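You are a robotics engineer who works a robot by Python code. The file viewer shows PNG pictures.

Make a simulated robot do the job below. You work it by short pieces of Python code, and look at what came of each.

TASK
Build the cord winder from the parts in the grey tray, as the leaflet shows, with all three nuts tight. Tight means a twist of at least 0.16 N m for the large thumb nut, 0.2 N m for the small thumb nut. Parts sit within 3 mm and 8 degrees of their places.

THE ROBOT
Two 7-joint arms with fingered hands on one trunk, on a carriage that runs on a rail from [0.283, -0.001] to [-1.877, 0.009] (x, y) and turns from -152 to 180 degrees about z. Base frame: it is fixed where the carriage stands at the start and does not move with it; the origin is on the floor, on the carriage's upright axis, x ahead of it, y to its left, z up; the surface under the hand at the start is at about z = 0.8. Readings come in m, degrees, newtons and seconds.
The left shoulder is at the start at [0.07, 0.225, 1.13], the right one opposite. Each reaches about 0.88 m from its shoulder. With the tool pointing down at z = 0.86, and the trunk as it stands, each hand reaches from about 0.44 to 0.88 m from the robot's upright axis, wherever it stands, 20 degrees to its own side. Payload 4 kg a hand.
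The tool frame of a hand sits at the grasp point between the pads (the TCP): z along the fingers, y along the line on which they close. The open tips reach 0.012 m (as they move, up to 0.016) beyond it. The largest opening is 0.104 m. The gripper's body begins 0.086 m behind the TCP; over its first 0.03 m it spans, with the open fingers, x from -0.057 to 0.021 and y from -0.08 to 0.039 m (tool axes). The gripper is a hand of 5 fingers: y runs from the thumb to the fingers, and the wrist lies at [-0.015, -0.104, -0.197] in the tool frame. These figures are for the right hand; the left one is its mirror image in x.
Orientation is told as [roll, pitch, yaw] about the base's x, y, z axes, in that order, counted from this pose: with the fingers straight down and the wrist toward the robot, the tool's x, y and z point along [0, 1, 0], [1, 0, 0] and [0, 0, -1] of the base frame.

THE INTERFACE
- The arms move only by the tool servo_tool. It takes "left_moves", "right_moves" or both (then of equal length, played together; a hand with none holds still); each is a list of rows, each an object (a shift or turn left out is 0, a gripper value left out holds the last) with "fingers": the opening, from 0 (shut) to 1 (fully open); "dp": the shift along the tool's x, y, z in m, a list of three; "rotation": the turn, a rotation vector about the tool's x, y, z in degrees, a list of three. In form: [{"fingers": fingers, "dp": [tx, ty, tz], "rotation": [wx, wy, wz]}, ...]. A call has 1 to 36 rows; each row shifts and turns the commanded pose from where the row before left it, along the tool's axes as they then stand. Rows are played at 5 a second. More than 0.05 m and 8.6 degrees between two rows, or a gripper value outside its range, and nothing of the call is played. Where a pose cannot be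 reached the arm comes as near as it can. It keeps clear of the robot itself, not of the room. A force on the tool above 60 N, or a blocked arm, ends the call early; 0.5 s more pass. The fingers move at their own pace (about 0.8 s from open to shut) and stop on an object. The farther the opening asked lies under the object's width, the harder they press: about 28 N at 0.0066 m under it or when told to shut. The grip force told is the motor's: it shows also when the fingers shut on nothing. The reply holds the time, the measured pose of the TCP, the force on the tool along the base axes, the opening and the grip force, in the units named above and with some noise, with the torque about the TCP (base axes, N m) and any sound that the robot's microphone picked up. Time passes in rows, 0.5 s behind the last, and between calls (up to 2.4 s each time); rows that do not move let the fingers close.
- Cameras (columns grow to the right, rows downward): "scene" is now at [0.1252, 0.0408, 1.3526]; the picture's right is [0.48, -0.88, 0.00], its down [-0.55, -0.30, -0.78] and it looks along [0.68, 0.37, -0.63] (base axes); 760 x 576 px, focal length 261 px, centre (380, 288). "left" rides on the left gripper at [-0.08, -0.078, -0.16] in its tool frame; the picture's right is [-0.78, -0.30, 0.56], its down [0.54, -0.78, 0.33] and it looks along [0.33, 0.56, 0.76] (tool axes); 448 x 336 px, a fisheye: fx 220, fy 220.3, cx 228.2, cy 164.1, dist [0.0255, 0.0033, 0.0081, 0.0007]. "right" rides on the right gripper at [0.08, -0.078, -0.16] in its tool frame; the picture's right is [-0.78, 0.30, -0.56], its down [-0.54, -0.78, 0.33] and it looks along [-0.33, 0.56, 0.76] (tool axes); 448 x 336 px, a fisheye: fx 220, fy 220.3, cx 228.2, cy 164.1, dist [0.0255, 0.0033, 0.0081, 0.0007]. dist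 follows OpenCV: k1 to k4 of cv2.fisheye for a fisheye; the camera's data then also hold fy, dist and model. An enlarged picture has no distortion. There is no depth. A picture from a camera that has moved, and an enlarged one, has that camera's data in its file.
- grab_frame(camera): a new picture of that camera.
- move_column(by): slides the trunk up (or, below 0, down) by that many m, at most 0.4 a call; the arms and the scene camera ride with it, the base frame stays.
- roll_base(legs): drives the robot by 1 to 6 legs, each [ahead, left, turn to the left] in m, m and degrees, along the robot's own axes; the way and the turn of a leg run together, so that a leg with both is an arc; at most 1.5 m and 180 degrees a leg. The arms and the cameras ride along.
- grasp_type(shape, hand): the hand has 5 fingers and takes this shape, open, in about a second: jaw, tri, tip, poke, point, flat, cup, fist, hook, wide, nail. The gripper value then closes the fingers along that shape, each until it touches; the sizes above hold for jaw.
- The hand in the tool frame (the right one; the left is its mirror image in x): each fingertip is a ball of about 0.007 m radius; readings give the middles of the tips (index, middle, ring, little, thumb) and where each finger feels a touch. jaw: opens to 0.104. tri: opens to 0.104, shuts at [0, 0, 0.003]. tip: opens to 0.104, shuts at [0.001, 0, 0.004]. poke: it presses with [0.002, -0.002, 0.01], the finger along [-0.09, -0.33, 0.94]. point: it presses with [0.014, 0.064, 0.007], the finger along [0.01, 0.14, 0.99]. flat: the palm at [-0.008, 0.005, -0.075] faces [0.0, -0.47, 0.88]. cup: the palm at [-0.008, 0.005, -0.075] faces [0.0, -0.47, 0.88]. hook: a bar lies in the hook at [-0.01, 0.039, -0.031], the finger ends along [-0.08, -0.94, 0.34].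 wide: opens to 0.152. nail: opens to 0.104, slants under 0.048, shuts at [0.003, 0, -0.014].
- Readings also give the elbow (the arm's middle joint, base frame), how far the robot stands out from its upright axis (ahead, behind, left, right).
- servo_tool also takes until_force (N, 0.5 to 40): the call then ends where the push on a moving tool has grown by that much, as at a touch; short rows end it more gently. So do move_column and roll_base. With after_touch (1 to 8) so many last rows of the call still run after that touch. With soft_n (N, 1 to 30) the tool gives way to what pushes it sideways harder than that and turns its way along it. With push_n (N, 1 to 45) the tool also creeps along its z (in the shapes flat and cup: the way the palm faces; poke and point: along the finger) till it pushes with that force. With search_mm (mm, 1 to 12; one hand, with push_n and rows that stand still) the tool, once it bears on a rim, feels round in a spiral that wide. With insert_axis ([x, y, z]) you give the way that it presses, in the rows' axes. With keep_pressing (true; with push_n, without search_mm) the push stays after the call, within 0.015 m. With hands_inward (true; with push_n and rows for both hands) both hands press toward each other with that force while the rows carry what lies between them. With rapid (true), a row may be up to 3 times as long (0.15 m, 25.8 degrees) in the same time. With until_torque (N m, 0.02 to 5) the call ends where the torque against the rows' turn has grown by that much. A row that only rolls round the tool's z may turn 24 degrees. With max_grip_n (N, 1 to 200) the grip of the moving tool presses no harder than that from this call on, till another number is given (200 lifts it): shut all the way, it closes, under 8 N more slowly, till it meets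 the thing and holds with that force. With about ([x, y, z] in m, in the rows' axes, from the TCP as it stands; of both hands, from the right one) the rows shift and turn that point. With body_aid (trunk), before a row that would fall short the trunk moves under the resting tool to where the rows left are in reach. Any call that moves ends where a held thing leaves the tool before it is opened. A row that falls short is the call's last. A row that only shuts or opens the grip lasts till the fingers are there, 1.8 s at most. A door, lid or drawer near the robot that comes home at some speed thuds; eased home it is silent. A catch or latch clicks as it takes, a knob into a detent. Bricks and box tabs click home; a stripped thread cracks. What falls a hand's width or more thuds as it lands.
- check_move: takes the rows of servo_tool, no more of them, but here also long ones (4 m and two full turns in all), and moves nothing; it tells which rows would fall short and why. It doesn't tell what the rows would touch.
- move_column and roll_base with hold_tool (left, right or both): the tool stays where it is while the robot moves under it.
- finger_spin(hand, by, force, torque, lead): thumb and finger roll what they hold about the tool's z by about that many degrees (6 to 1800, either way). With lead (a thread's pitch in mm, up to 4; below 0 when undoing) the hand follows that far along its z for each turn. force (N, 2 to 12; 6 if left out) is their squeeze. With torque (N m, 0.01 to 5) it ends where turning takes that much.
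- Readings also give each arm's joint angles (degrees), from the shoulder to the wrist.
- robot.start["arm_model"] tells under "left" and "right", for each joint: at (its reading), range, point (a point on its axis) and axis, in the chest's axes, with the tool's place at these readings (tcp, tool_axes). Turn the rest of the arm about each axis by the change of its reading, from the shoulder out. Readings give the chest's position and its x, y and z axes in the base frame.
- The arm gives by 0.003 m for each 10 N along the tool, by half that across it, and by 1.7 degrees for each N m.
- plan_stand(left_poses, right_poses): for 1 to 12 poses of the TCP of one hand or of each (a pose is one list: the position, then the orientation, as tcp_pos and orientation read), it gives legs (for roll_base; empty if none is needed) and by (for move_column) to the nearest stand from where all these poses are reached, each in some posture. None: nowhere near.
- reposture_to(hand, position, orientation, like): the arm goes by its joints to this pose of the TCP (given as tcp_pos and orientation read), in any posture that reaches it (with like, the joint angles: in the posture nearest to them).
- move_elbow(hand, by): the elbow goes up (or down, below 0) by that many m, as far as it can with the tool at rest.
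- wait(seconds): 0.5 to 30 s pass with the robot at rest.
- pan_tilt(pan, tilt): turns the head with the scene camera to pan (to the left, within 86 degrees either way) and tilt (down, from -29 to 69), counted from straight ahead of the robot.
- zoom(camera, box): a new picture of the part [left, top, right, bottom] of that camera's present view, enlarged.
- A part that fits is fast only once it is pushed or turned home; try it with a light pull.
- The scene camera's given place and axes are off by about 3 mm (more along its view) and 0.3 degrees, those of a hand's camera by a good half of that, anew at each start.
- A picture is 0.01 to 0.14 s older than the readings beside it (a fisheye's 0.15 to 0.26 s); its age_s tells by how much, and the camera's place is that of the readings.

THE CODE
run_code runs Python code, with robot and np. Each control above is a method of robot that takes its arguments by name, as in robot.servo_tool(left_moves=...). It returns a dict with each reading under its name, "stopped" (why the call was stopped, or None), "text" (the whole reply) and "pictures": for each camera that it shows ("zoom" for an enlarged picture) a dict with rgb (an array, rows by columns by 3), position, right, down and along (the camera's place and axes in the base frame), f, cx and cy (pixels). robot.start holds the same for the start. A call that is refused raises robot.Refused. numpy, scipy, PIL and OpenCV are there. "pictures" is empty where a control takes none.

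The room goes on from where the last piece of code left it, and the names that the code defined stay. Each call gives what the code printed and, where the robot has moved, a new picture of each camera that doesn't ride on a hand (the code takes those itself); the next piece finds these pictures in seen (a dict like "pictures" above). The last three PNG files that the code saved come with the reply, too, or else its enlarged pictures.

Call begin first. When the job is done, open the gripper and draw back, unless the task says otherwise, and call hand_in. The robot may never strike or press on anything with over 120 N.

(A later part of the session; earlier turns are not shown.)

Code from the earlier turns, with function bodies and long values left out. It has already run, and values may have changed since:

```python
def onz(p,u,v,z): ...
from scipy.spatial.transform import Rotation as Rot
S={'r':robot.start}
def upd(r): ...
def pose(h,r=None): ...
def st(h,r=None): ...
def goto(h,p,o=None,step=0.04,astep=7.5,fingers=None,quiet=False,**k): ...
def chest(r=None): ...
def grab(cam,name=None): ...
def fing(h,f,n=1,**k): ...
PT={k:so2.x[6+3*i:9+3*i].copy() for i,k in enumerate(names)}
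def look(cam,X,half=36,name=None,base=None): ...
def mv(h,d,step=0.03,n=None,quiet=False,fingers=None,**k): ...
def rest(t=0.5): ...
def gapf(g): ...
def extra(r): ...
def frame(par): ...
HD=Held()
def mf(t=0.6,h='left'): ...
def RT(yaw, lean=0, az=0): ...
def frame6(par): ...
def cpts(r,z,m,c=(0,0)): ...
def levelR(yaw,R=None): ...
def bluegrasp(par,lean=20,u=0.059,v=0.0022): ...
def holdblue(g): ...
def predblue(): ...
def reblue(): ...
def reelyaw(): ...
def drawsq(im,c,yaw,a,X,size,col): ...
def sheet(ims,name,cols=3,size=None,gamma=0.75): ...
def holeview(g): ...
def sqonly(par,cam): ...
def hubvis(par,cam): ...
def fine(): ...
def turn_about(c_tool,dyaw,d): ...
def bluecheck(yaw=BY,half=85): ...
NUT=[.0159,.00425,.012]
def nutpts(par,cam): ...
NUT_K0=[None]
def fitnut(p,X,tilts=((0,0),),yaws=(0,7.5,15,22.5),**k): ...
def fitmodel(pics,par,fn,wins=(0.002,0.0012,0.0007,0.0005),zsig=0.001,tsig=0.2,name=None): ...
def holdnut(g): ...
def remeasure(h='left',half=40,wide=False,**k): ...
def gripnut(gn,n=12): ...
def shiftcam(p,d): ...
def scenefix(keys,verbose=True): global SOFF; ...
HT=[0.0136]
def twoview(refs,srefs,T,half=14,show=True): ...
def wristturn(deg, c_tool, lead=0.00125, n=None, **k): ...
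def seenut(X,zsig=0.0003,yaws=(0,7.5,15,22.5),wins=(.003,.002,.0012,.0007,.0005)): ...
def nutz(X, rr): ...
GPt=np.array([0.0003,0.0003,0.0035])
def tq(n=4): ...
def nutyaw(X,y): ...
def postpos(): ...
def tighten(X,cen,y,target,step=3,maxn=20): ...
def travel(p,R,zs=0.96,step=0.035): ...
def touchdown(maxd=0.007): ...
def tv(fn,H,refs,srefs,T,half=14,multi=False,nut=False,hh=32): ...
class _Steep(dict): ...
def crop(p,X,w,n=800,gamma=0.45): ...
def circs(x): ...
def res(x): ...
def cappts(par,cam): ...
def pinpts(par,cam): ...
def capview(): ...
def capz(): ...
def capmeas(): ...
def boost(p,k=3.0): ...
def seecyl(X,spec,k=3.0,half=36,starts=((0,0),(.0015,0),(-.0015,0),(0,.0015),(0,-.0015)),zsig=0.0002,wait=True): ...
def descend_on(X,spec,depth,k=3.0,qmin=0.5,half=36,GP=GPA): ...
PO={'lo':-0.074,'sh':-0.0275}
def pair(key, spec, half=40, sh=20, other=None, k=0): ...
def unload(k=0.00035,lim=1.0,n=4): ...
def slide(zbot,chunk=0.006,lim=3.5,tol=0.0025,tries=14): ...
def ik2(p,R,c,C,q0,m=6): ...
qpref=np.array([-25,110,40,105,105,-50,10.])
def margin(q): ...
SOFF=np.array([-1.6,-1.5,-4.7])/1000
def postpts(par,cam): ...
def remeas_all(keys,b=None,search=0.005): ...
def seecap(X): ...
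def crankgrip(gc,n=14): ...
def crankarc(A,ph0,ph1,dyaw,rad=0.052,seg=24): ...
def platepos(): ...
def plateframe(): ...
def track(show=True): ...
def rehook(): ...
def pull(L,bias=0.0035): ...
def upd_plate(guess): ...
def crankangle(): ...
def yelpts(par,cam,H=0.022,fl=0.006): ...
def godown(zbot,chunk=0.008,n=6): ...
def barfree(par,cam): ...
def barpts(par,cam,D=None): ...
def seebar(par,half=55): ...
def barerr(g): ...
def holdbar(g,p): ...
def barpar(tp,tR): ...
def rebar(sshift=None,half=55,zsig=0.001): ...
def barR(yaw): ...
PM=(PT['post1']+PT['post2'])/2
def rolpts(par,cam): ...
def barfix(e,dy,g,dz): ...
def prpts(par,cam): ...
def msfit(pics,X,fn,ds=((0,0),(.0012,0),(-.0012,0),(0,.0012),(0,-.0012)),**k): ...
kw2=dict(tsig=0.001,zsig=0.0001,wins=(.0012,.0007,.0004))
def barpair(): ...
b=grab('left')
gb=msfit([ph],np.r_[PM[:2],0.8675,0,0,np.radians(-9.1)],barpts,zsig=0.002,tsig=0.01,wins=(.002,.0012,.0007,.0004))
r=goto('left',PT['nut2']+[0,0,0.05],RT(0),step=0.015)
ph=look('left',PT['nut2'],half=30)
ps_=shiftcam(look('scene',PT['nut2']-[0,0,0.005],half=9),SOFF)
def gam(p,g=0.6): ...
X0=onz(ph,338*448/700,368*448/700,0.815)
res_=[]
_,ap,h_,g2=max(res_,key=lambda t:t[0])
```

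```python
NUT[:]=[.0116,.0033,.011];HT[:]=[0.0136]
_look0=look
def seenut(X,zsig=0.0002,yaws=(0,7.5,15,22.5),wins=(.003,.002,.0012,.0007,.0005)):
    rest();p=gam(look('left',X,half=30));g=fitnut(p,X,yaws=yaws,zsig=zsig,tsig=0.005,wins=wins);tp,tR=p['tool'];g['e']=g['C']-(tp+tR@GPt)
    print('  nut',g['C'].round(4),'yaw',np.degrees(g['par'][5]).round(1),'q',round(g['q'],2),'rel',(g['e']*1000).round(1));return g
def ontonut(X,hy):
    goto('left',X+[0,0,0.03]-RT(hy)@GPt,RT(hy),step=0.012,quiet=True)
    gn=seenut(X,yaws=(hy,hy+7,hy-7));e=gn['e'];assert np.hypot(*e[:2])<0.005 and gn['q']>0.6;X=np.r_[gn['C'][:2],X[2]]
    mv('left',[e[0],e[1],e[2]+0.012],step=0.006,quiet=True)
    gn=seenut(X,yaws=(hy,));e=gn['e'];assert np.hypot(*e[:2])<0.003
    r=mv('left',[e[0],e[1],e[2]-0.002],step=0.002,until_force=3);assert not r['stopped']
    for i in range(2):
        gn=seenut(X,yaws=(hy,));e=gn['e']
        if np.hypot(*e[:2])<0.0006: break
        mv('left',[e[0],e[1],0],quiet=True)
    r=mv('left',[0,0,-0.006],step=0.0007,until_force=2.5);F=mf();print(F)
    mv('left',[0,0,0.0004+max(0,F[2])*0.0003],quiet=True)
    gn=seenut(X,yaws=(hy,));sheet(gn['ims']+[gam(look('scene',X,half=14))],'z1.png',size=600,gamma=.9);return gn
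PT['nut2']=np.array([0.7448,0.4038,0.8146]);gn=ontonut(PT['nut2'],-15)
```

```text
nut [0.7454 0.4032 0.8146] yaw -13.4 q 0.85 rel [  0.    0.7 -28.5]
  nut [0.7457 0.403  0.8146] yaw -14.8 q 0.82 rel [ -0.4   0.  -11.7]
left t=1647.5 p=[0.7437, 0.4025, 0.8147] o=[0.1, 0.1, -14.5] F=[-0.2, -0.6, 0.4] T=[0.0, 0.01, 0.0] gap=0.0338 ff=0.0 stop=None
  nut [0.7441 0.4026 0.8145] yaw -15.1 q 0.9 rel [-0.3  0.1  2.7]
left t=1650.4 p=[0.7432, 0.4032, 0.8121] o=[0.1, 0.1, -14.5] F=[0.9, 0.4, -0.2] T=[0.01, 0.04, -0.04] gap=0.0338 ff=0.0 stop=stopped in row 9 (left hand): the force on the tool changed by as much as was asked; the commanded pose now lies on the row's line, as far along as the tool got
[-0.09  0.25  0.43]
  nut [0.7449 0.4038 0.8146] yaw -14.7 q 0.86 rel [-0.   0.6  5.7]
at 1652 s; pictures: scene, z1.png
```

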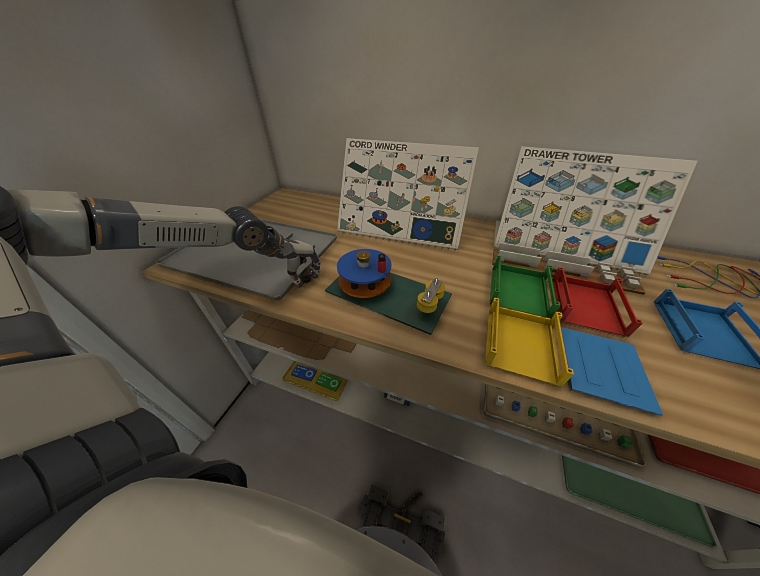

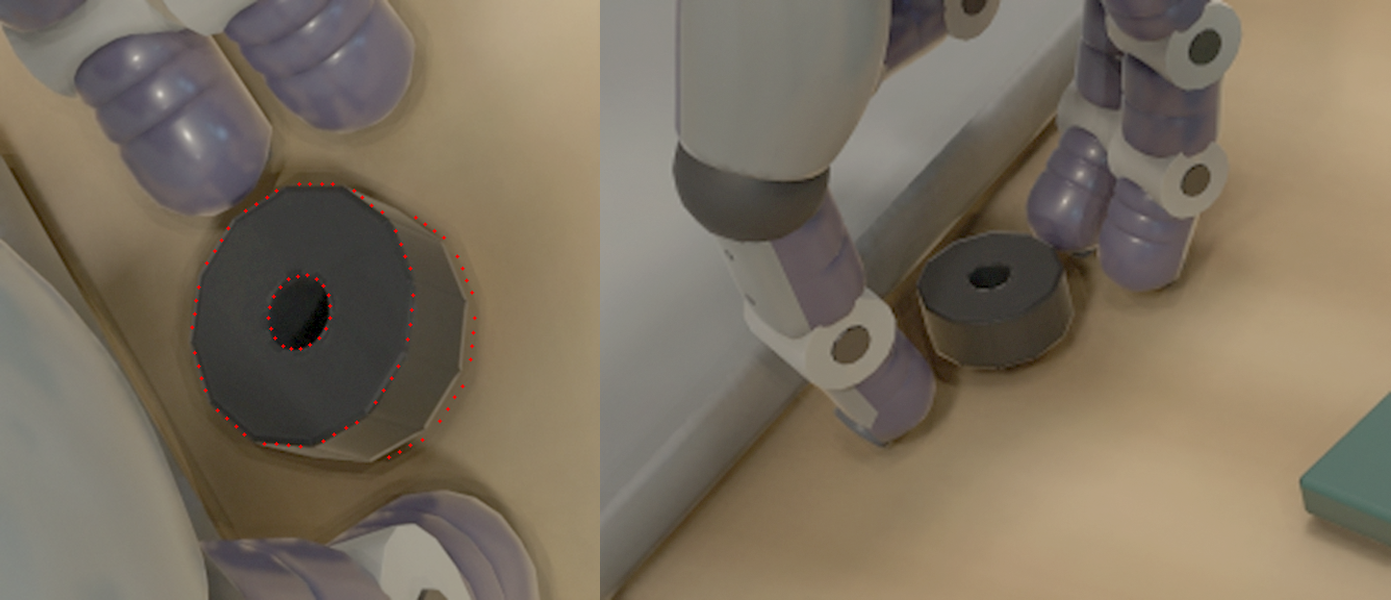

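```python
for h_ in (.009,.0095,.010,.0105):
    NUT[2]=h_;g=fitnut(gn['p'],gn['C'],yaws=(-15,),zsig=0.0002,tsig=0.005,wins=(.001,.0007,.0004));print(h_,round(g['q'],2))
NUT[2]=0.0097;HT[:]=[0.0127]
gripnut(gn,n=10)
mv('left',[0,0,0.14],step=0.02,quiet=True)
r=goto('left',[0.78,0.20,0.985],levelR(-20),step=0.025);print(r['left_elbow'],r['left_joint angles'])
r=upd(robot.roll_base(legs=[[0,0,-20]],hold_tool='left'));print(r['stopped'],r['robot x, y, heading'],r['left_tcp_pos'],r['left_elbow'],r['left_joint angles'])
upd(robot.pan_tilt(pan=33,tilt=42))
c,C=chest()
for k_ in ('post1','post2'):
    print(k_,[(y_,max([0]+[m for m in (25,15,8,3) if ik2(np.r_[PT[k_][:2],0.88],RT(y_),c,C,qpref,m=m)[1]<1])) for y_ in (30,15,0,-30,-60,-90,-105)])
```

```text
0.009 0.95
0.0095 0.97
0.01 0.88
0.0105 0.86
held top [ 0.84  0.12 -2.17] bot [0.83 0.14 7.53] tilt(world) [-0.1  0. ] q 0.86
 grip 0.0161 8.8 [[-0.0057, 0.0083, 0.0039], [0.0075, 0.0098, 0.004], None, None, [0.0008, -0.0104, 0.0021]]
 lifted 0.016 10.1 [[-0.006, 0.0075, 0.0038], [0.0077, 0.0095, 0.0027], None, None, [-0.0004, -0.0106, 0.0034]] [0.08, -0.02, -0.03]
held top [ 1.87 -0.27 -1.76] bot [ 1.82 -0.65  7.93] tilt(world) [0.3 2.2] q 0.84
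left t=1660.4 p=[0.7797, 0.2026, 0.9856] o=[-0.4, -2.2, -20.1] F=[-0.5, -0.7, 0.2] T=[-0.03, 0.0, 0.0] gap=0.016 ff=10.1 stop=None
[0.4287, 0.4361, 1.2544] [-36.0, 135.4, 35.0, 102.4, 104.4, -37.9, 30.2]
None [0.1657, -0.0054, -24.3] [0.7807, 0.1984, 0.9847] [0.466, 0.4793, 1.1138] [17.7, 98.6, -2.2, 115.7, 84.8, -66.1, 31.7]
post1 [(30, 8), (15, 15), (0, 15), (-30, 25), (-60, 25), (-90, 15), (-105, 8)]
post2 [(30, 15), (15, 15), (0, 8), (-30, 15), (-60, 25), (-90, 25), (-105, 15)]
at 1665 s; pictures: scene, z0.png
```

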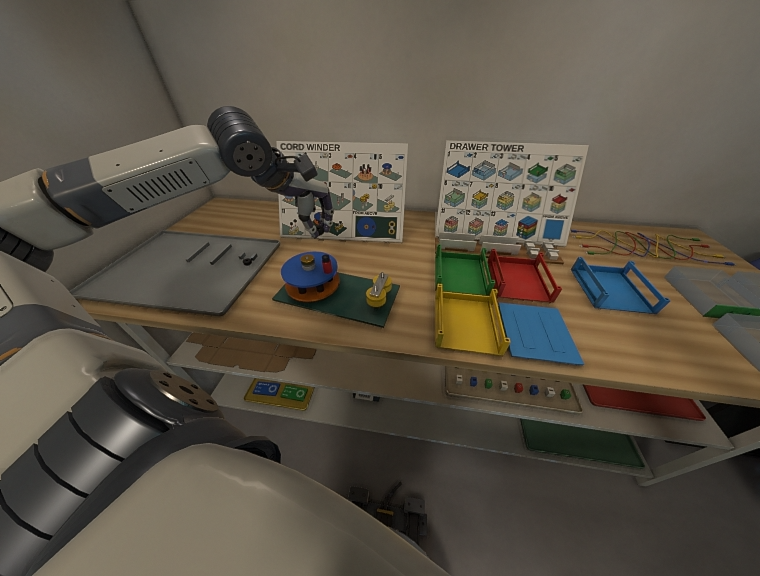

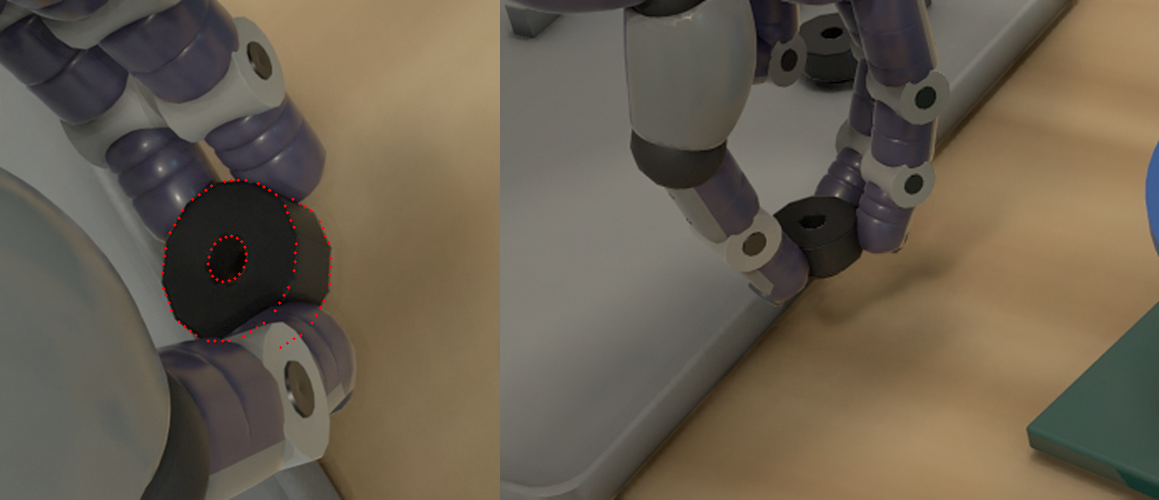

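```python
BARP=np.r_[PM[:2]+[0.001,-0.0005],0.8665,0,0,np.radians(-9.1)];PO.update(top=True,lo=-0.016);POFF={}
def postpts2(par,cam):
    R=frame(par);v=R.T@(cam-par[:3]);az=np.arctan2(v[1],v[0]);L=[cpts(.002,0,16)]
    for sg in (-1,1):
        t=az+sg*np.pi/2;z=np.linspace(-.003,-.014,8);L.append((np.c_[np.full(8,.003*np.cos(t)),np.full(8,.003*np.sin(t)),z],np.tile([0,0,1.],(8,1))))
    return np.vstack([l[0] for l in L])@R.T+par[:3],np.vstack([l[1] for l in L])@R.T
def barref():
    rest();b=grab('left');bs=grab('scene')
    ph=look('left',BARP[:3],half=50,base=b);ps_=shiftcam(look('scene',BARP[:3],half=18,base=bs),SOFF)
    a=msfit([ph],BARP,barpts,**kw2);c=msfit([ps_],a['par'],barpts,**kw2);d=a['C']-c['C']
    print(' bar',((a['C']-BARP[:3])*1000).round(1),np.degrees([a['par'][5],c['par'][5]]).round(1),round(a['q'],2),round(c['q'],2),'d',(d*1000).round(1))
    sheet(a['ims']+c['ims'],'z2.png',size=450);return b,bs,ph,ps_,a,d
def nutpair(key,seepost=False):
    b,bs,ph,ps_,a,d=barref()
    if seepost:
        X=np.r_[a['C'][:2]+(1 if key=='post1' else -1)*0.0245*np.array([np.cos(BARP[5]),np.sin(BARP[5])]),0.8826]
        pp=msfit([look('left',X,half=25,base=b),shiftcam(ps_,d)],np.r_[X,0,0],postpts2,tsig=0.001,zsig=0.001,wins=(.001,.0007,.0004));POFF[key]=pp['C']-a['C'];print(' post vs hole',((pp['C']-X)*1000).round(1),round(pp['q'],2));sheet(pp['ims'],'z0.png',size=400)
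    Tt=a['C']+POFF[key];tp,tR=ph['tool'];Rn=tR@HD.R;ax=Rn[:,2];par=np.r_[tp+tR@HD.top,-ax[1],ax[0],np.arctan2(Rn[1,0],Rn[0,0])]
    p1=gam(look('left',par[:3]-[0,0,.005],half=30,base=b));p2=gam(shiftcam(look('scene',par[:3]-[0,0,.005],half=12,base=bs),SOFF+d));NUT_K0[0]=None
    v=p1['position']-par[:3];k1=int(round((np.arctan2(v[1],v[0])-par[5])/(np.pi/6)));v=p2['position']-par[:3];k2=int(round((np.arctan2(v[1],v[0])-par[5])/(np.pi/6)))
    def fn(q,cam): NUT_K0[0]=k1 if np.linalg.norm(cam-q[:3])<0.35 else k2;return nutpts(q,cam)
    g=msfit([p1,p2],par,fn,zsig=0.003,wins=(.0012,.0007,.0004));g['p']=p1
    HD.top=tR.T@(g['C']-tp);HD.ax=tR.T@g['axis'];HD.R=tR.T@frame6(g['par']);HD.bot=HD.top-HD.ax*HT[0]
    e=Tt-(tp+tR@HD.bot);print(' nut top',(HD.top*1000).round(1),'tilt',g['tilt'].round(1),'yaw',np.degrees(g['par'][5]).round(1),'q',round(g['q'],2),'err',(e*1000).round(1),'top over bar',round((g['C'][2]-a['C'][2])*1000,1))
    sheet(g['ims'],'z1.png',size=560,gamma=.9);return g,e
HD.bot=HD.top-HD.ax*HT[0];R=levelR(-48);travel(PT['post1']+[0,0,0.03]-R@HD.bot,R,zs=0.985)
g,e=nutpair('post1',True)
```

```text
travel [0.7778, 0.0567, 0.9261] [0.1, -2.4, -48.0] [-28.5, 119.1, 24.0, 113.8, 99.2, -34.9, 17.4] elbow [0.5344, 0.4001, 1.2007]
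 bar [ 0.5  0.3 -0. ] [-9.1 -9.1] 0.74 0.94 d [-0.4  0.8  0. ]
 post vs hole [ 0.1  0.5 -0.2] 0.95
 nut top [ 2.5  0.3 -0.9] tilt [ 1.1 -1.5] yaw -45.9 q 0.8 err [ -0.2  -0.  -32.5] top over bar 61.0
at 1668 s; pictures: scene, z2.png, z0.png, z1.png
```

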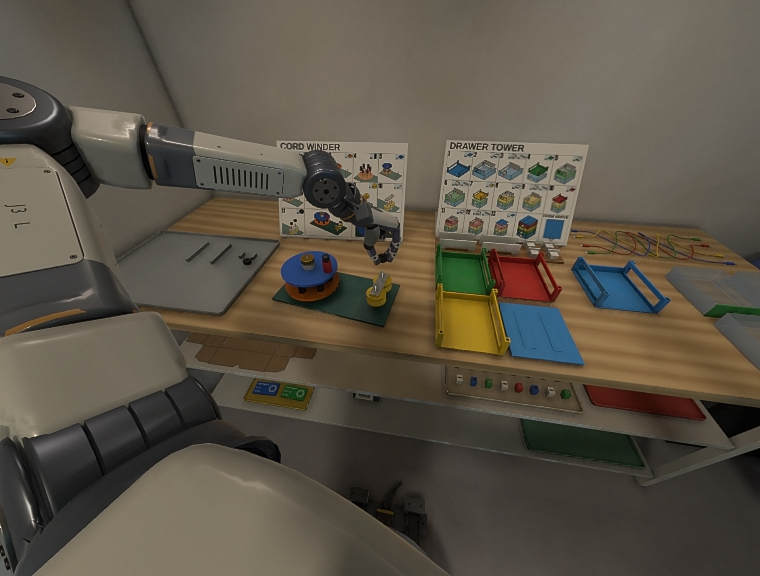

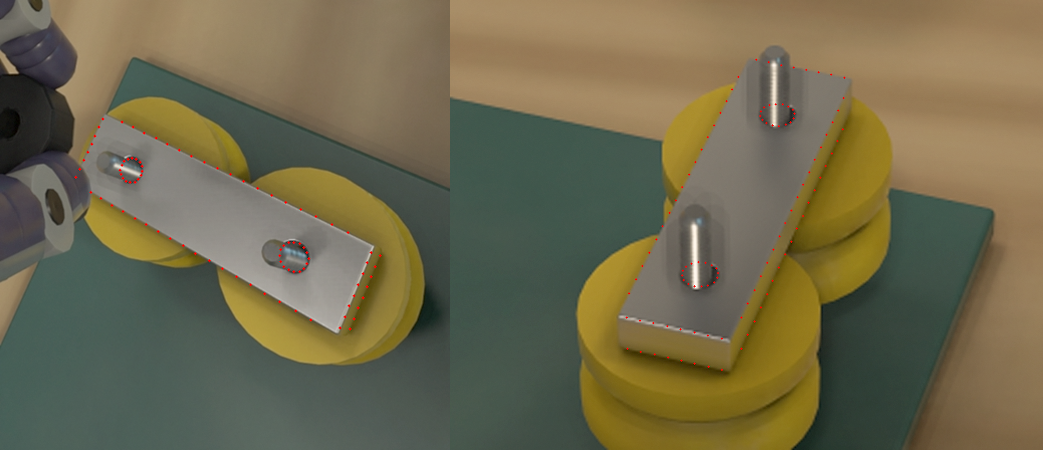

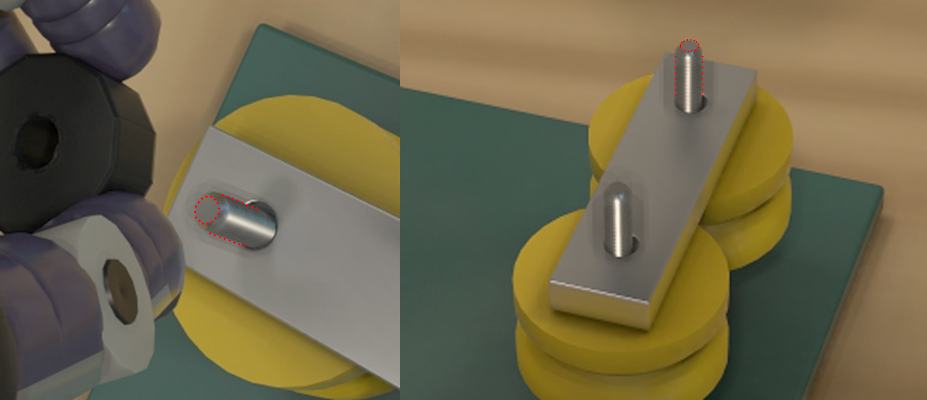

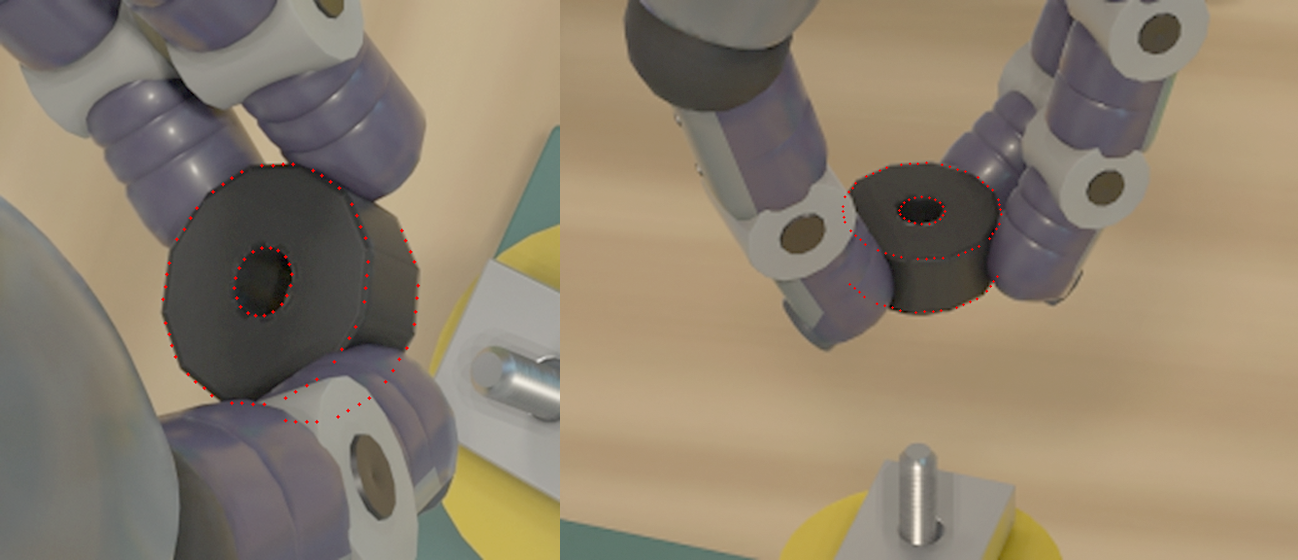

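```python
def nutfix(e,g,dz,lev=1.0):
    p0,R=pose('left');c=p0+R@HD.bot;Rn=Rot.from_rotvec([-g['par'][3]*lev,-g['par'][4]*lev,0]).as_matrix()@R
    return goto('left',c+[e[0],e[1],dz]-Rn@HD.bot,Rn,step=0.006,quiet=True)
def nuton(key,g,e):
    nutfix(e,g,e[2]+0.003);g,e=nutpair(key)
    for i in range(2):
        assert np.hypot(*e[:2])<0.003 and g['q']>0.55
        if np.hypot(*e[:2])<0.0005: break
        mv('left',[e[0],e[1],0],quiet=True);g,e=nutpair(key)
    r=mv('left',[0,0,e[2]-0.013],step=0.0008,until_force=2.5);print(mf(),S['r'].get('left_touch'));g,e=nutpair(key)
    return g,e
g,e=nuton('post1',g,e)
```

```text
bar [ 0.7  0.1 -0. ] [-9.3 -9.3] 0.86 0.92 d [-0.3  0.5  0. ]
 nut top [ 2.8 -0.1 -1.6] tilt [-1.9  0.8] yaw -43.5 q 0.83 err [ 0.6 -0.3 -2.4] top over bar 31.0
 bar [ 0.1 -0.1 -0. ] [-9.2 -9.3] 0.84 0.95 d [-0.9  0.2  0. ]
 nut top [ 3.2 -0.  -1. ] tilt [-2.7  0.5] yaw -44.4 q 0.84 err [-0.7 -0.4 -2.2] top over bar 30.7
 bar [-0.1 -0.  -0. ] [-9.3 -9.3] 0.83 0.92 d [-1.1  0.4  0. ]
 nut top [ 3.4  0.3 -1. ] tilt [-2.2  1.3] yaw -44.8 q 0.85 err [ 0.  -0.4 -3.2] top over bar 31.8
left t=1676.7 p=[0.7761, 0.055, 0.8827] o=[-1.7, -2.5, -48.0] F=[-1.2, 0.7, 0.7] T=[0.01, 0.03, 0.03] gap=0.0159 ff=10.1 stop=stopped in row 21 (left hand): the force on the tool changed by as much as was asked; the commanded pose now lies on the row's line, as far along as the tool got
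[-0.05 -0.04  0.36] [[-0.0052, 0.0074, 0.0041], [0.0073, 0.0099, 0.0024], None, None, [0.0018, -0.0116, 0.0031]]
 bar [ 0.2  0.3 -0. ] [-8.9 -9. ] 0.79 0.83 d [-0.9  0.5  0. ]
 nut top [ 2.9  0.2 -1.7] tilt [ 1.  -0.1] yaw -45.3 q 0.79 err [ 0.5  0.1 10.9] top over bar 17.6
at 1678 s; pictures: scene, z2.png, z1.png
```

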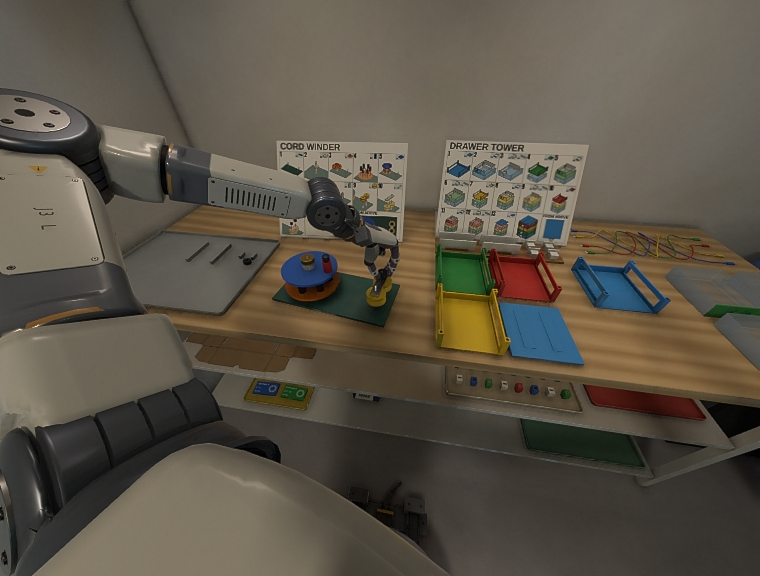

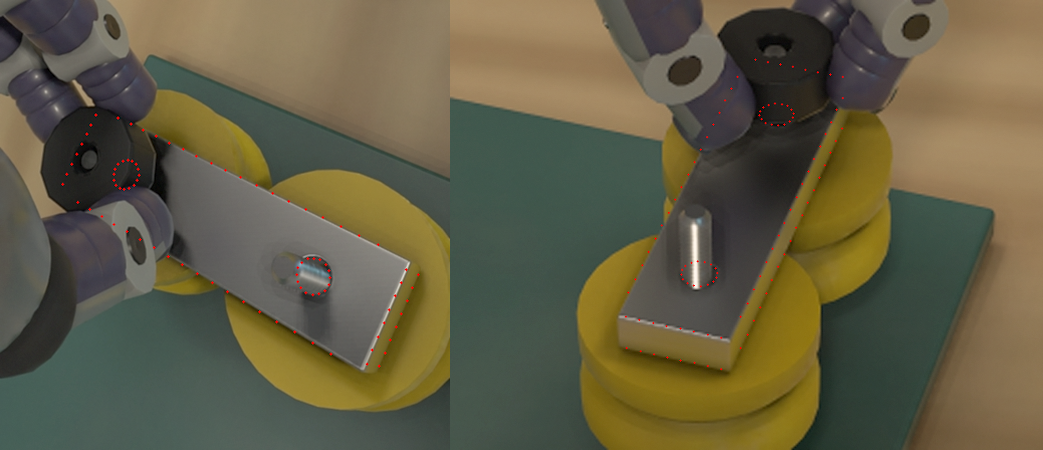

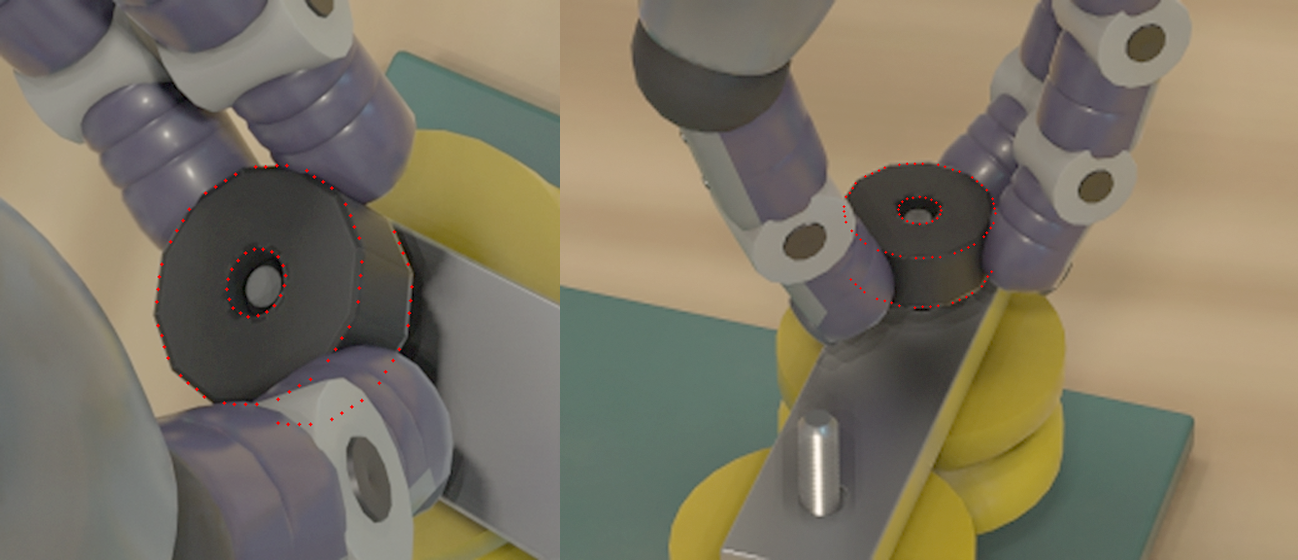

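```python
r=mv('left',[0,0,-0.0012],step=0.0004,quiet=True);print(mf())
cen=HD.top-HD.ax*0.005
for i in range(2):
    r=wristturn(24,cen,lead=0.00125,n=6);T_,F=tq(2);print(r['left_orientation'],r['left_tcp_pos'],F.round(1),T_.round(3),extra(r).keys())
    if np.hypot(*F[:2])>1.5 or F[2]<1.5: mv('left',np.r_[np.clip(F[:2]*0.0003,-.001,.001),-0.0005*(F[2]<1.5)],quiet=True)
g,e=nutpair('post1')
```

```text
[0.19 0.46 3.51]
[-1.8, -2.5, -71.8] [0.7757, 0.0554, 0.882] [0.7 0.9 2.8] [0.03 0.01 0.01] dict_keys(['left_touch'])
[-1.8, -2.5, -96.1] [0.7749, 0.0579, 0.8825] [0.3 0.8 2.9] [0.03 0.01 0.05] dict_keys(['left_touch'])
 bar [-0.2  0.3 -0. ] [-8.6 -9. ] 0.59 0.84 d [-1.2  0.7  0. ]
 nut top [ 3.4  0.2 -2. ] tilt [0.5 0.1] yaw -91.0 q 0.81 err [ 0.4 -0.  11. ] top over bar 17.6
at 1685 s; pictures: scene, z2.png, z1.png
```

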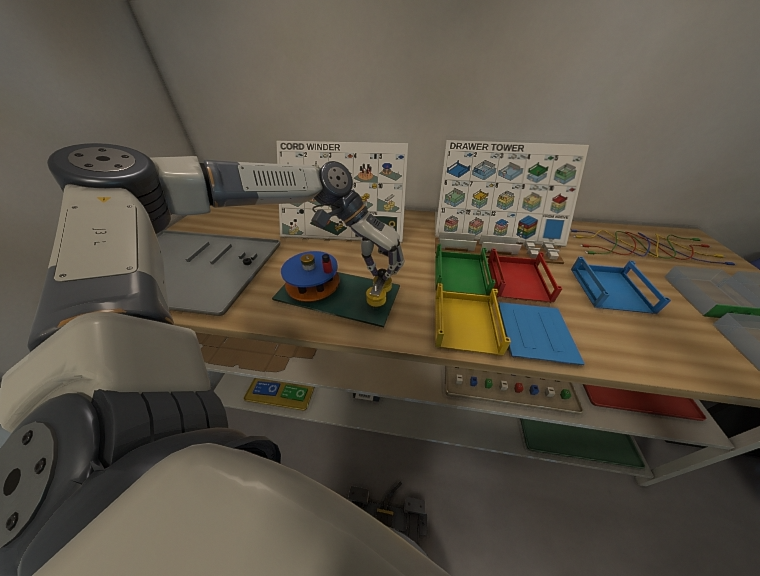

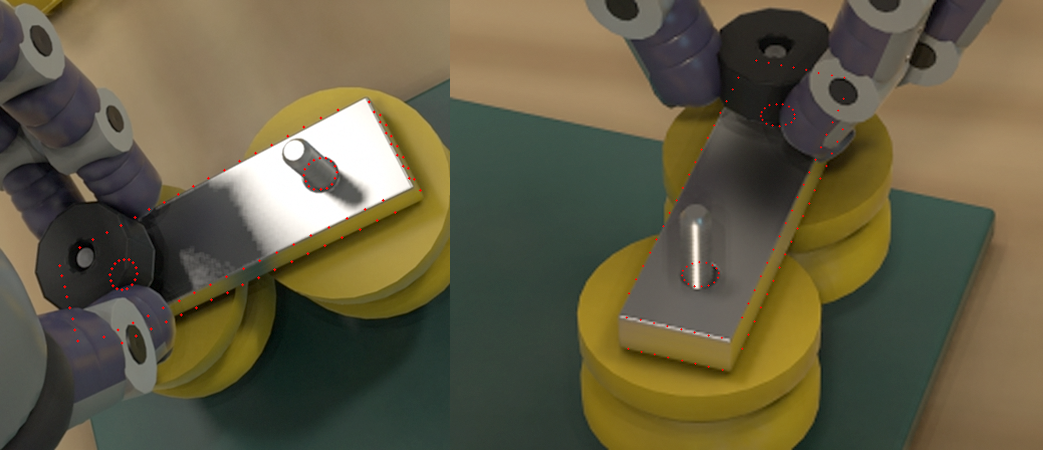

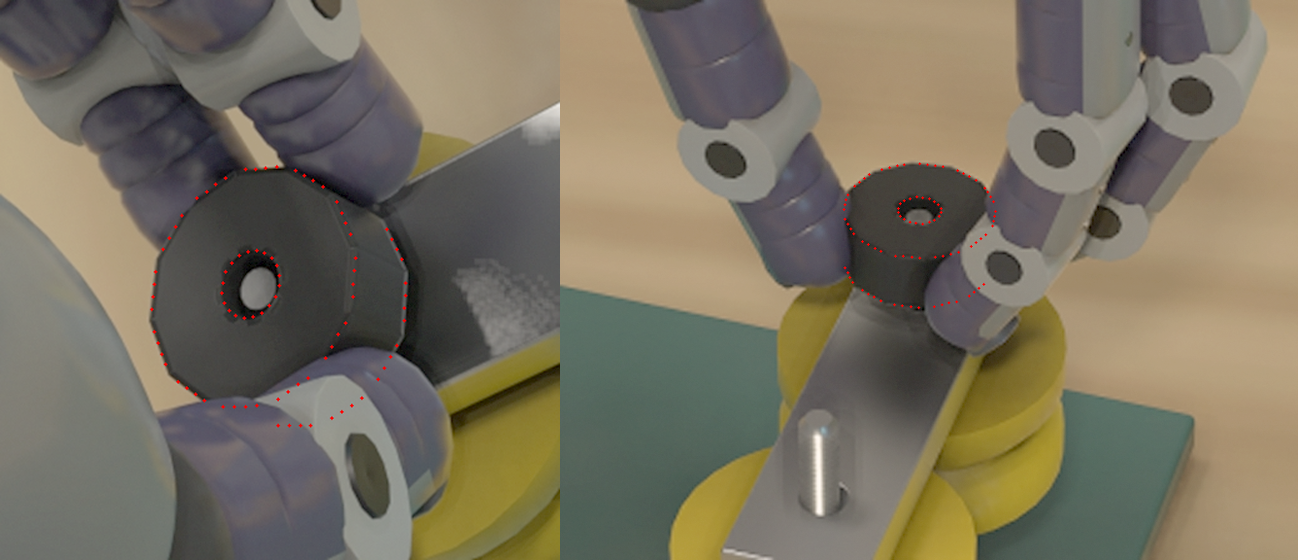

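```python
def tipon(key,ztop,hy=-82):
    r=fing('left',gapf(0.034));print(' open',mf())
    r=mv('left',[0,0,0.02],step=0.004,until_force=3,quiet=True);assert not r['stopped']
    mv('left',[0,0,0.03],step=0.012,quiet=True)
    upd(robot.grasp_type(shape='tip',hand='left'));rest(1.0);fing('left',gapf(0.033));r=rest(0.6);t=np.array(r['left_fingertips']);print(' tips',t[0],t[4]);mid=(t[0]+t[4])/2
    X=np.r_[(BARP[:3]+POFF[key])[:2],ztop];goto('left',X+[0,0,0.02]-RT(hy)@mid,RT(hy),step=0.012,quiet=True)
    gn=seenut(X);tp,tR=gn['p']['tool'];e=gn['C']-(tp+tR@mid);assert np.hypot(*e[:2])<0.004
    r=mv('left',[e[0],e[1],e[2]-0.0045],step=0.003,until_force=3,quiet=True);assert not r['stopped']
    for i in range(2):
        gn=seenut(X,yaws=(np.degrees(gn['par'][5]),));tp,tR=gn['p']['tool'];e=gn['C']-(tp+tR@mid);print('  centre err',(e*1000).round(1))
        if np.hypot(*e[:2])<0.0006: break
        mv('left',[e[0],e[1],0],quiet=True)
    return gn
def nutheight(key,z0):
    b,bs,ph,ps_,a,d=barref();X=np.r_[(a['C']+POFF[key])[:2],z0];best=None
    p1=gam(look('left',X-[0,0,.005],half=30,base=b));p2=gam(shiftcam(look('scene',X-[0,0,.005],half=12,base=bs),SOFF+d))
    for dz in (0.0008,-0.0005,-0.0018):
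      for y_ in (0,10,20):
        par=np.r_[X+[0,0,dz],0,0,np.radians(y_)];ks=[int(round((np.arctan2(*(p['position']-X)[1::-1])-par[5])/(np.pi/6))) for p in (p1,p2)]
        def fn(q,cam): NUT_K0[0]=ks[0] if np.linalg.norm(cam-q[:3])<0.35 else ks[1];return nutpts(q,cam)
        g=fitmodel([p1,p2],par,fn,zsig=0.003,tsig=0.05,wins=(.0012,.0007,.0004))
        if best is None or g['q']>best['q']: best=g
    g=best;print(' NUT top over bar',round((g['C'][2]-a['C'][2])*1000,2),'off',((g['C']-X)[:2]*1000).round(1),'tilt',g['tilt'].round(1),'yaw',np.degrees(g['par'][5]).round(1),'q',round(g['q'],2))
    sheet(g['ims'],'z1.png',size=560,gamma=.9);return g['C'][2]-a['C'][2]+0.8665
gn=tipon('post1',0.8841)
zt=nutheight('post1',0.8841)
r=upd(robot.finger_spin(hand='left',by=360,force=6,torque=0.08,lead=1.25));print(st('left'),extra(r))
zt=nutheight('post1',zt-0.0008)
```

```text
open [-0.28 -0.2   0.06]
 tips [-0.0001  0.0247  0.0048] [-0.0002 -0.0235  0.0031]
  nut [0.7786 0.057  0.8841] yaw -1.6 q 0.97 rel [ -1.1  -1.5 -20.3]
  nut [0.7795 0.0561 0.8842] yaw -1.3 q 0.89 rel [-0.6 -0.6  2.4]
  centre err [-0.2 -0.2  2.8]
 bar [-0.8 -0.8 -0. ] [-9.3 -9. ] 0.7 0.82 d [-0.1 -0.7  0. ]
 NUT top over bar 17.59 off [ 1.4 -0.3] tilt [-0.2  0. ] yaw 26.7 q 0.94
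left t=1725.9 p=[0.7793, 0.0576, 0.8837] o=[0.1, 0.0, -82.0] F=[0.4, 0.2, 0.6] T=[0.0, 0.03, 0.0] gap=0.0249 ff=0.0 stop=None {'left_mean force': [0.69, -0.78, 0.07], 'right_mean force': [0.0, 0.06, 0.09], 'fingers rolled': 360.0, 'strokes': 12}
 bar [-1.2 -0.2 -0. ] [-9.2 -8.9] 0.66 0.83 d [ 1.2 -0.4  0. ]
 NUT top over bar 17.01 off [1. 0.] tilt [-1. -0.] yaw 21.0 q 0.82
at 1726 s; pictures: scene, z2.png, z1.png
```

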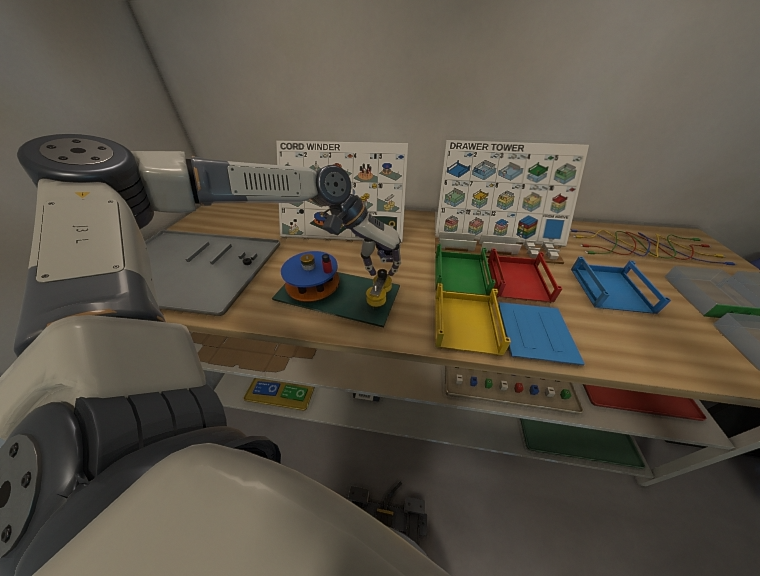

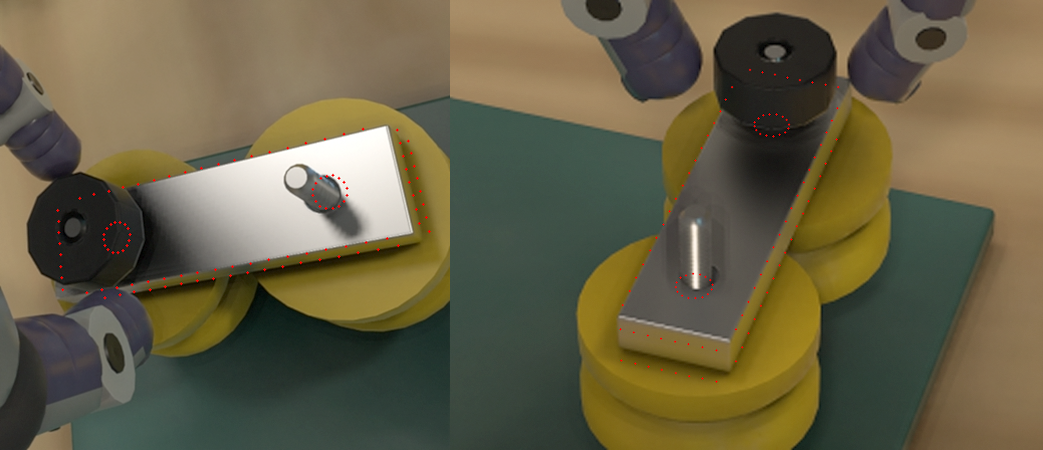

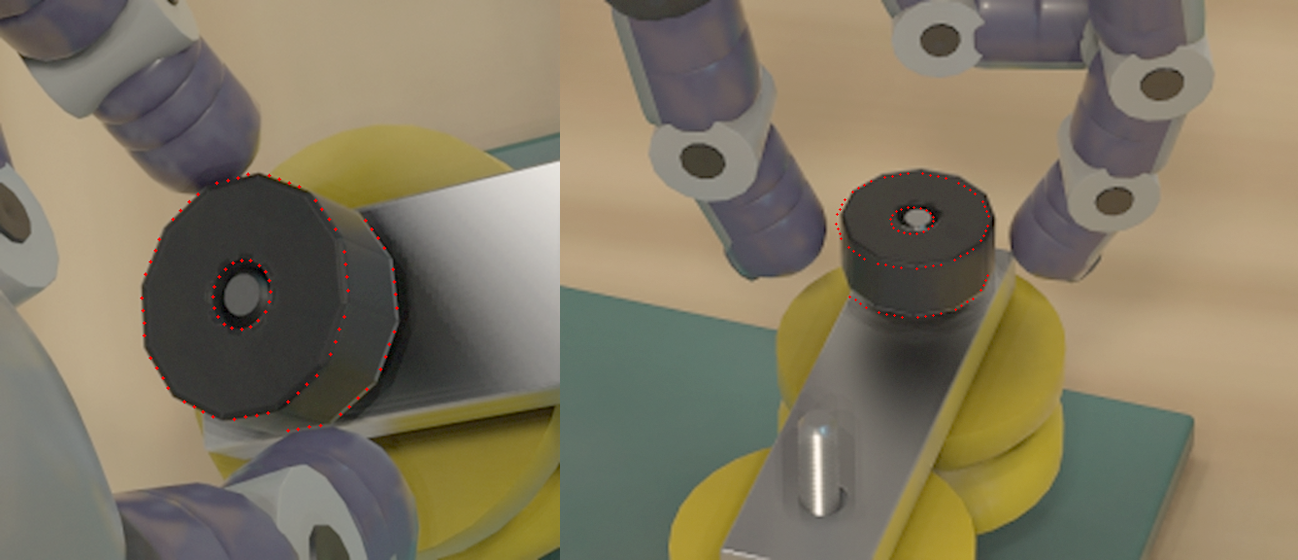

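```python
def nutzs(key,z0,show=True):
    bs=grab('scene');ps_=shiftcam(look('scene',BARP[:3],half=18,base=bs),SOFF);c=msfit([ps_],BARP+[0.001,-0.0004,0,0,0,0],barpts,**kw2)
    X=np.r_[(c['C']+POFF[key])[:2],z0];p2=gam(shiftcam(look('scene',X-[0,0,.005],half=9,base=bs),SOFF));best=None
    for dz in (0.001,0,-0.001,-0.002):
        g=fitnut(p2,X+[0,0,dz],yaws=(0,10,20),zsig=0.0001,tsig=0.002,wins=(.001,.0007,.0004))
        if best is None or g['q']>best['q']: best=g
    o=p2['position'];v=best['C']-o;t=((X-o)[:2]@v[:2])/(v[:2]@v[:2]);Y=o+t*v
    print(' nut top over bar',round((Y[2]-0.8665)*1000,2),'side',round(np.linalg.norm((Y-X)[:2])*1000,1),'yaw',np.degrees(best['par'][5]).round(1)%30,'q',round(best['q'],2),'bar q',round(c['q'],2),((c['C']-BARP[:3])*1000).round(1))
    if show: sheet(best['ims']+[gam(look('left',X,half=30))],'z1.png',size=560,gamma=.9)
    return Y[2]
zt=nutzs('post1',0.883)
def recentre(key,zt,depth=0.0047):
    t=np.array(S['r']['left_fingertips']);mid=(t[0]+t[4])/2;gn=seenut(np.r_[(BARP[:3]+POFF[key])[:2],zt]);tp,tR=gn['p']['tool'];e=gn['C']-(tp+tR@mid)-[0,0,depth];print('  recentre',(e*1000).round(1))
    if gn['q']>0.6 and 0.0007<np.linalg.norm(e)<0.004: mv('left',e,step=0.001,until_force=3,quiet=True)
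def spin(key,zt,by,lead=1.25,torque=0.08):
    recentre(key,zt);r=upd(robot.finger_spin(hand='left',by=by,force=6,torque=torque,lead=lead));print(st('left'),{k:v for k,v in extra(r).items() if 'mean' not in k})
    return nutzs(key,zt-lead*r['fingers rolled']/360/1000),r
zt,r=spin('post1',zt,720)
```

```text
nut top over bar 15.94 side 0.0 yaw 21.2 q 0.92 bar q 0.85 [ 1.  -0.4 -0. ]
  nut [0.7792 0.0566 0.8825] yaw 22.8 q 0.94 rel [-0.6 -0.5  2.1]
  recentre [-0.1 -1.2 -2.5]
left t=1806.8 p=[0.7823, 0.0589, 0.8807] o=[-0.2, -0.4, -41.8] F=[0.3, 0.2, -0.5] T=[0.01, 0.02, 0.02] gap=0.041 ff=0.0 stop=the twist at the wrist rose to the torque asked for {'fingers rolled': 716.0, 'strokes': 22}
 nut top over bar 13.1 side 0.6 yaw 26.1 q 0.9 bar q 0.77 [ 1.3  0.3 -0. ]
at 1807 s; pictures: scene, z1.png
```

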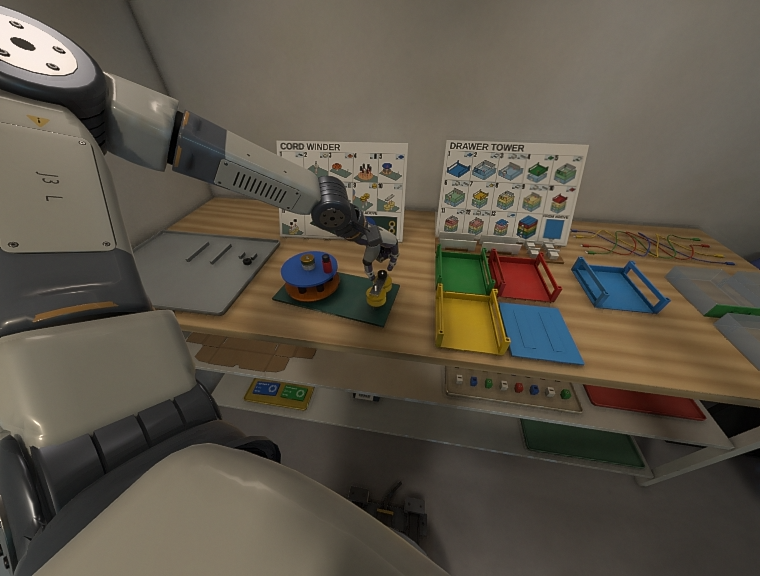

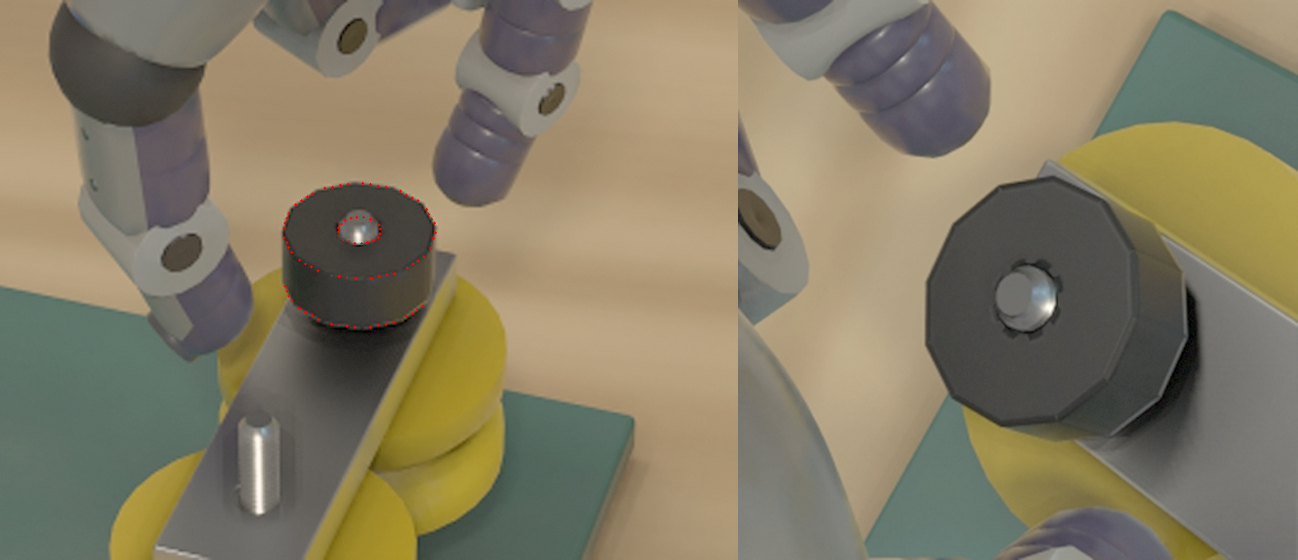

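```python
def triontight(key,zt,n=26,near=-64):
    r=mv('left',[0,0,0.02],step=0.004,until_force=3,quiet=True);assert not r['stopped']
    mv('left',[0,0,0.03],step=0.012,quiet=True)
    if S['r']['left_shape']!='tri': upd(robot.grasp_type(shape='tri',hand='left'));rest(1.0)
    fing('left',gapf(0.032));X=np.r_[(BARP[:3]+POFF[key])[:2],zt]
    goto('left',X+[0,0,0.025]-RT(near)@GPt,RT(near),step=0.012,quiet=True)
    gn=seenut(X);ny=np.degrees(gn['par'][5]);hy=ny+30*np.round((near-ny)/30);X=np.r_[gn['C'][:2],zt];print(' hand yaw',hy)
    goto('left',X+[0,0,0.012]-RT(hy)@GPt,RT(hy),step=0.006,quiet=True)
    gn=seenut(X,yaws=(ny,));e=gn['e'];assert np.hypot(*e[:2])<0.004
    r=mv('left',[e[0],e[1],e[2]-0.0038],step=0.002,until_force=3,quiet=True);assert not r['stopped']
    for i in range(3):
        gn=seenut(X,yaws=(ny,));e=gn['e']-[0,0,0.0038]
        if np.hypot(*e[:2])<0.0006 and abs(e[2])<0.001: break
        mv('left',e*[1,1,0.7],step=0.001,until_force=3,quiet=True)
    T0=tq(4)[0]
    r=fing('left',0,max_grip_n=n);r=rest(1.2);print(' grip',r['left_finger_gap'],r['left_finger_force'],r.get('left_touch'),'zero',T0.round(3),tq(3))
    gn=seenut(X,yaws=(ny,));tp,tR=gn['p']['tool'];cen=tR.T@(gn['C']-[0,0,0.0038]-tp);print(' cen',(cen*1000).round(1))
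    sheet(gn['ims']+[gam(look('scene',X,half=12))],'z1.png',size=560,gamma=.9)
    return X,cen,np.degrees(gn['par'][5])
def nutyaw(X,y):
    p=gam(look('left',X,half=30));g=fitnut(p,X,yaws=(y,y-3),zsig=0.0003,tsig=0.005);return np.degrees(g['par'][5]),g
X1,cen,ny=triontight('post1',zt)
```

```text
nut [0.7789 0.0572 0.8796] yaw -3.5 q 0.88 rel [  0.2  -0.8 -25.2]
 hand yaw -63.487293695493996
  nut [0.7784 0.0573 0.8796] yaw -2.2 q 0.89 rel [ -0.2   1.3 -11.3]
  nut [0.7782 0.0573 0.8797] yaw -3.7 q 0.88 rel [ 0.4 -0.1  4.1]
 grip 0.0128 18.0 [[-0.0062, 0.0106, 0.0049], [0.0067, 0.0096, 0.003], None, None, [-0.0001, -0.0115, 0.0027]] zero [-0.015 -0.002  0.002] (array([-0.01666667,  0.02      , -0.03666667]), array([-1.12666667,  0.23      ,  0.10666667]))
  nut [0.7782 0.0572 0.8796] yaw -3.0 q 0.78 rel [ 0.8 -0.3  4.3]
 cen [0.9 0.9 3. ]
at 1825 s; pictures: scene, z1.png
```

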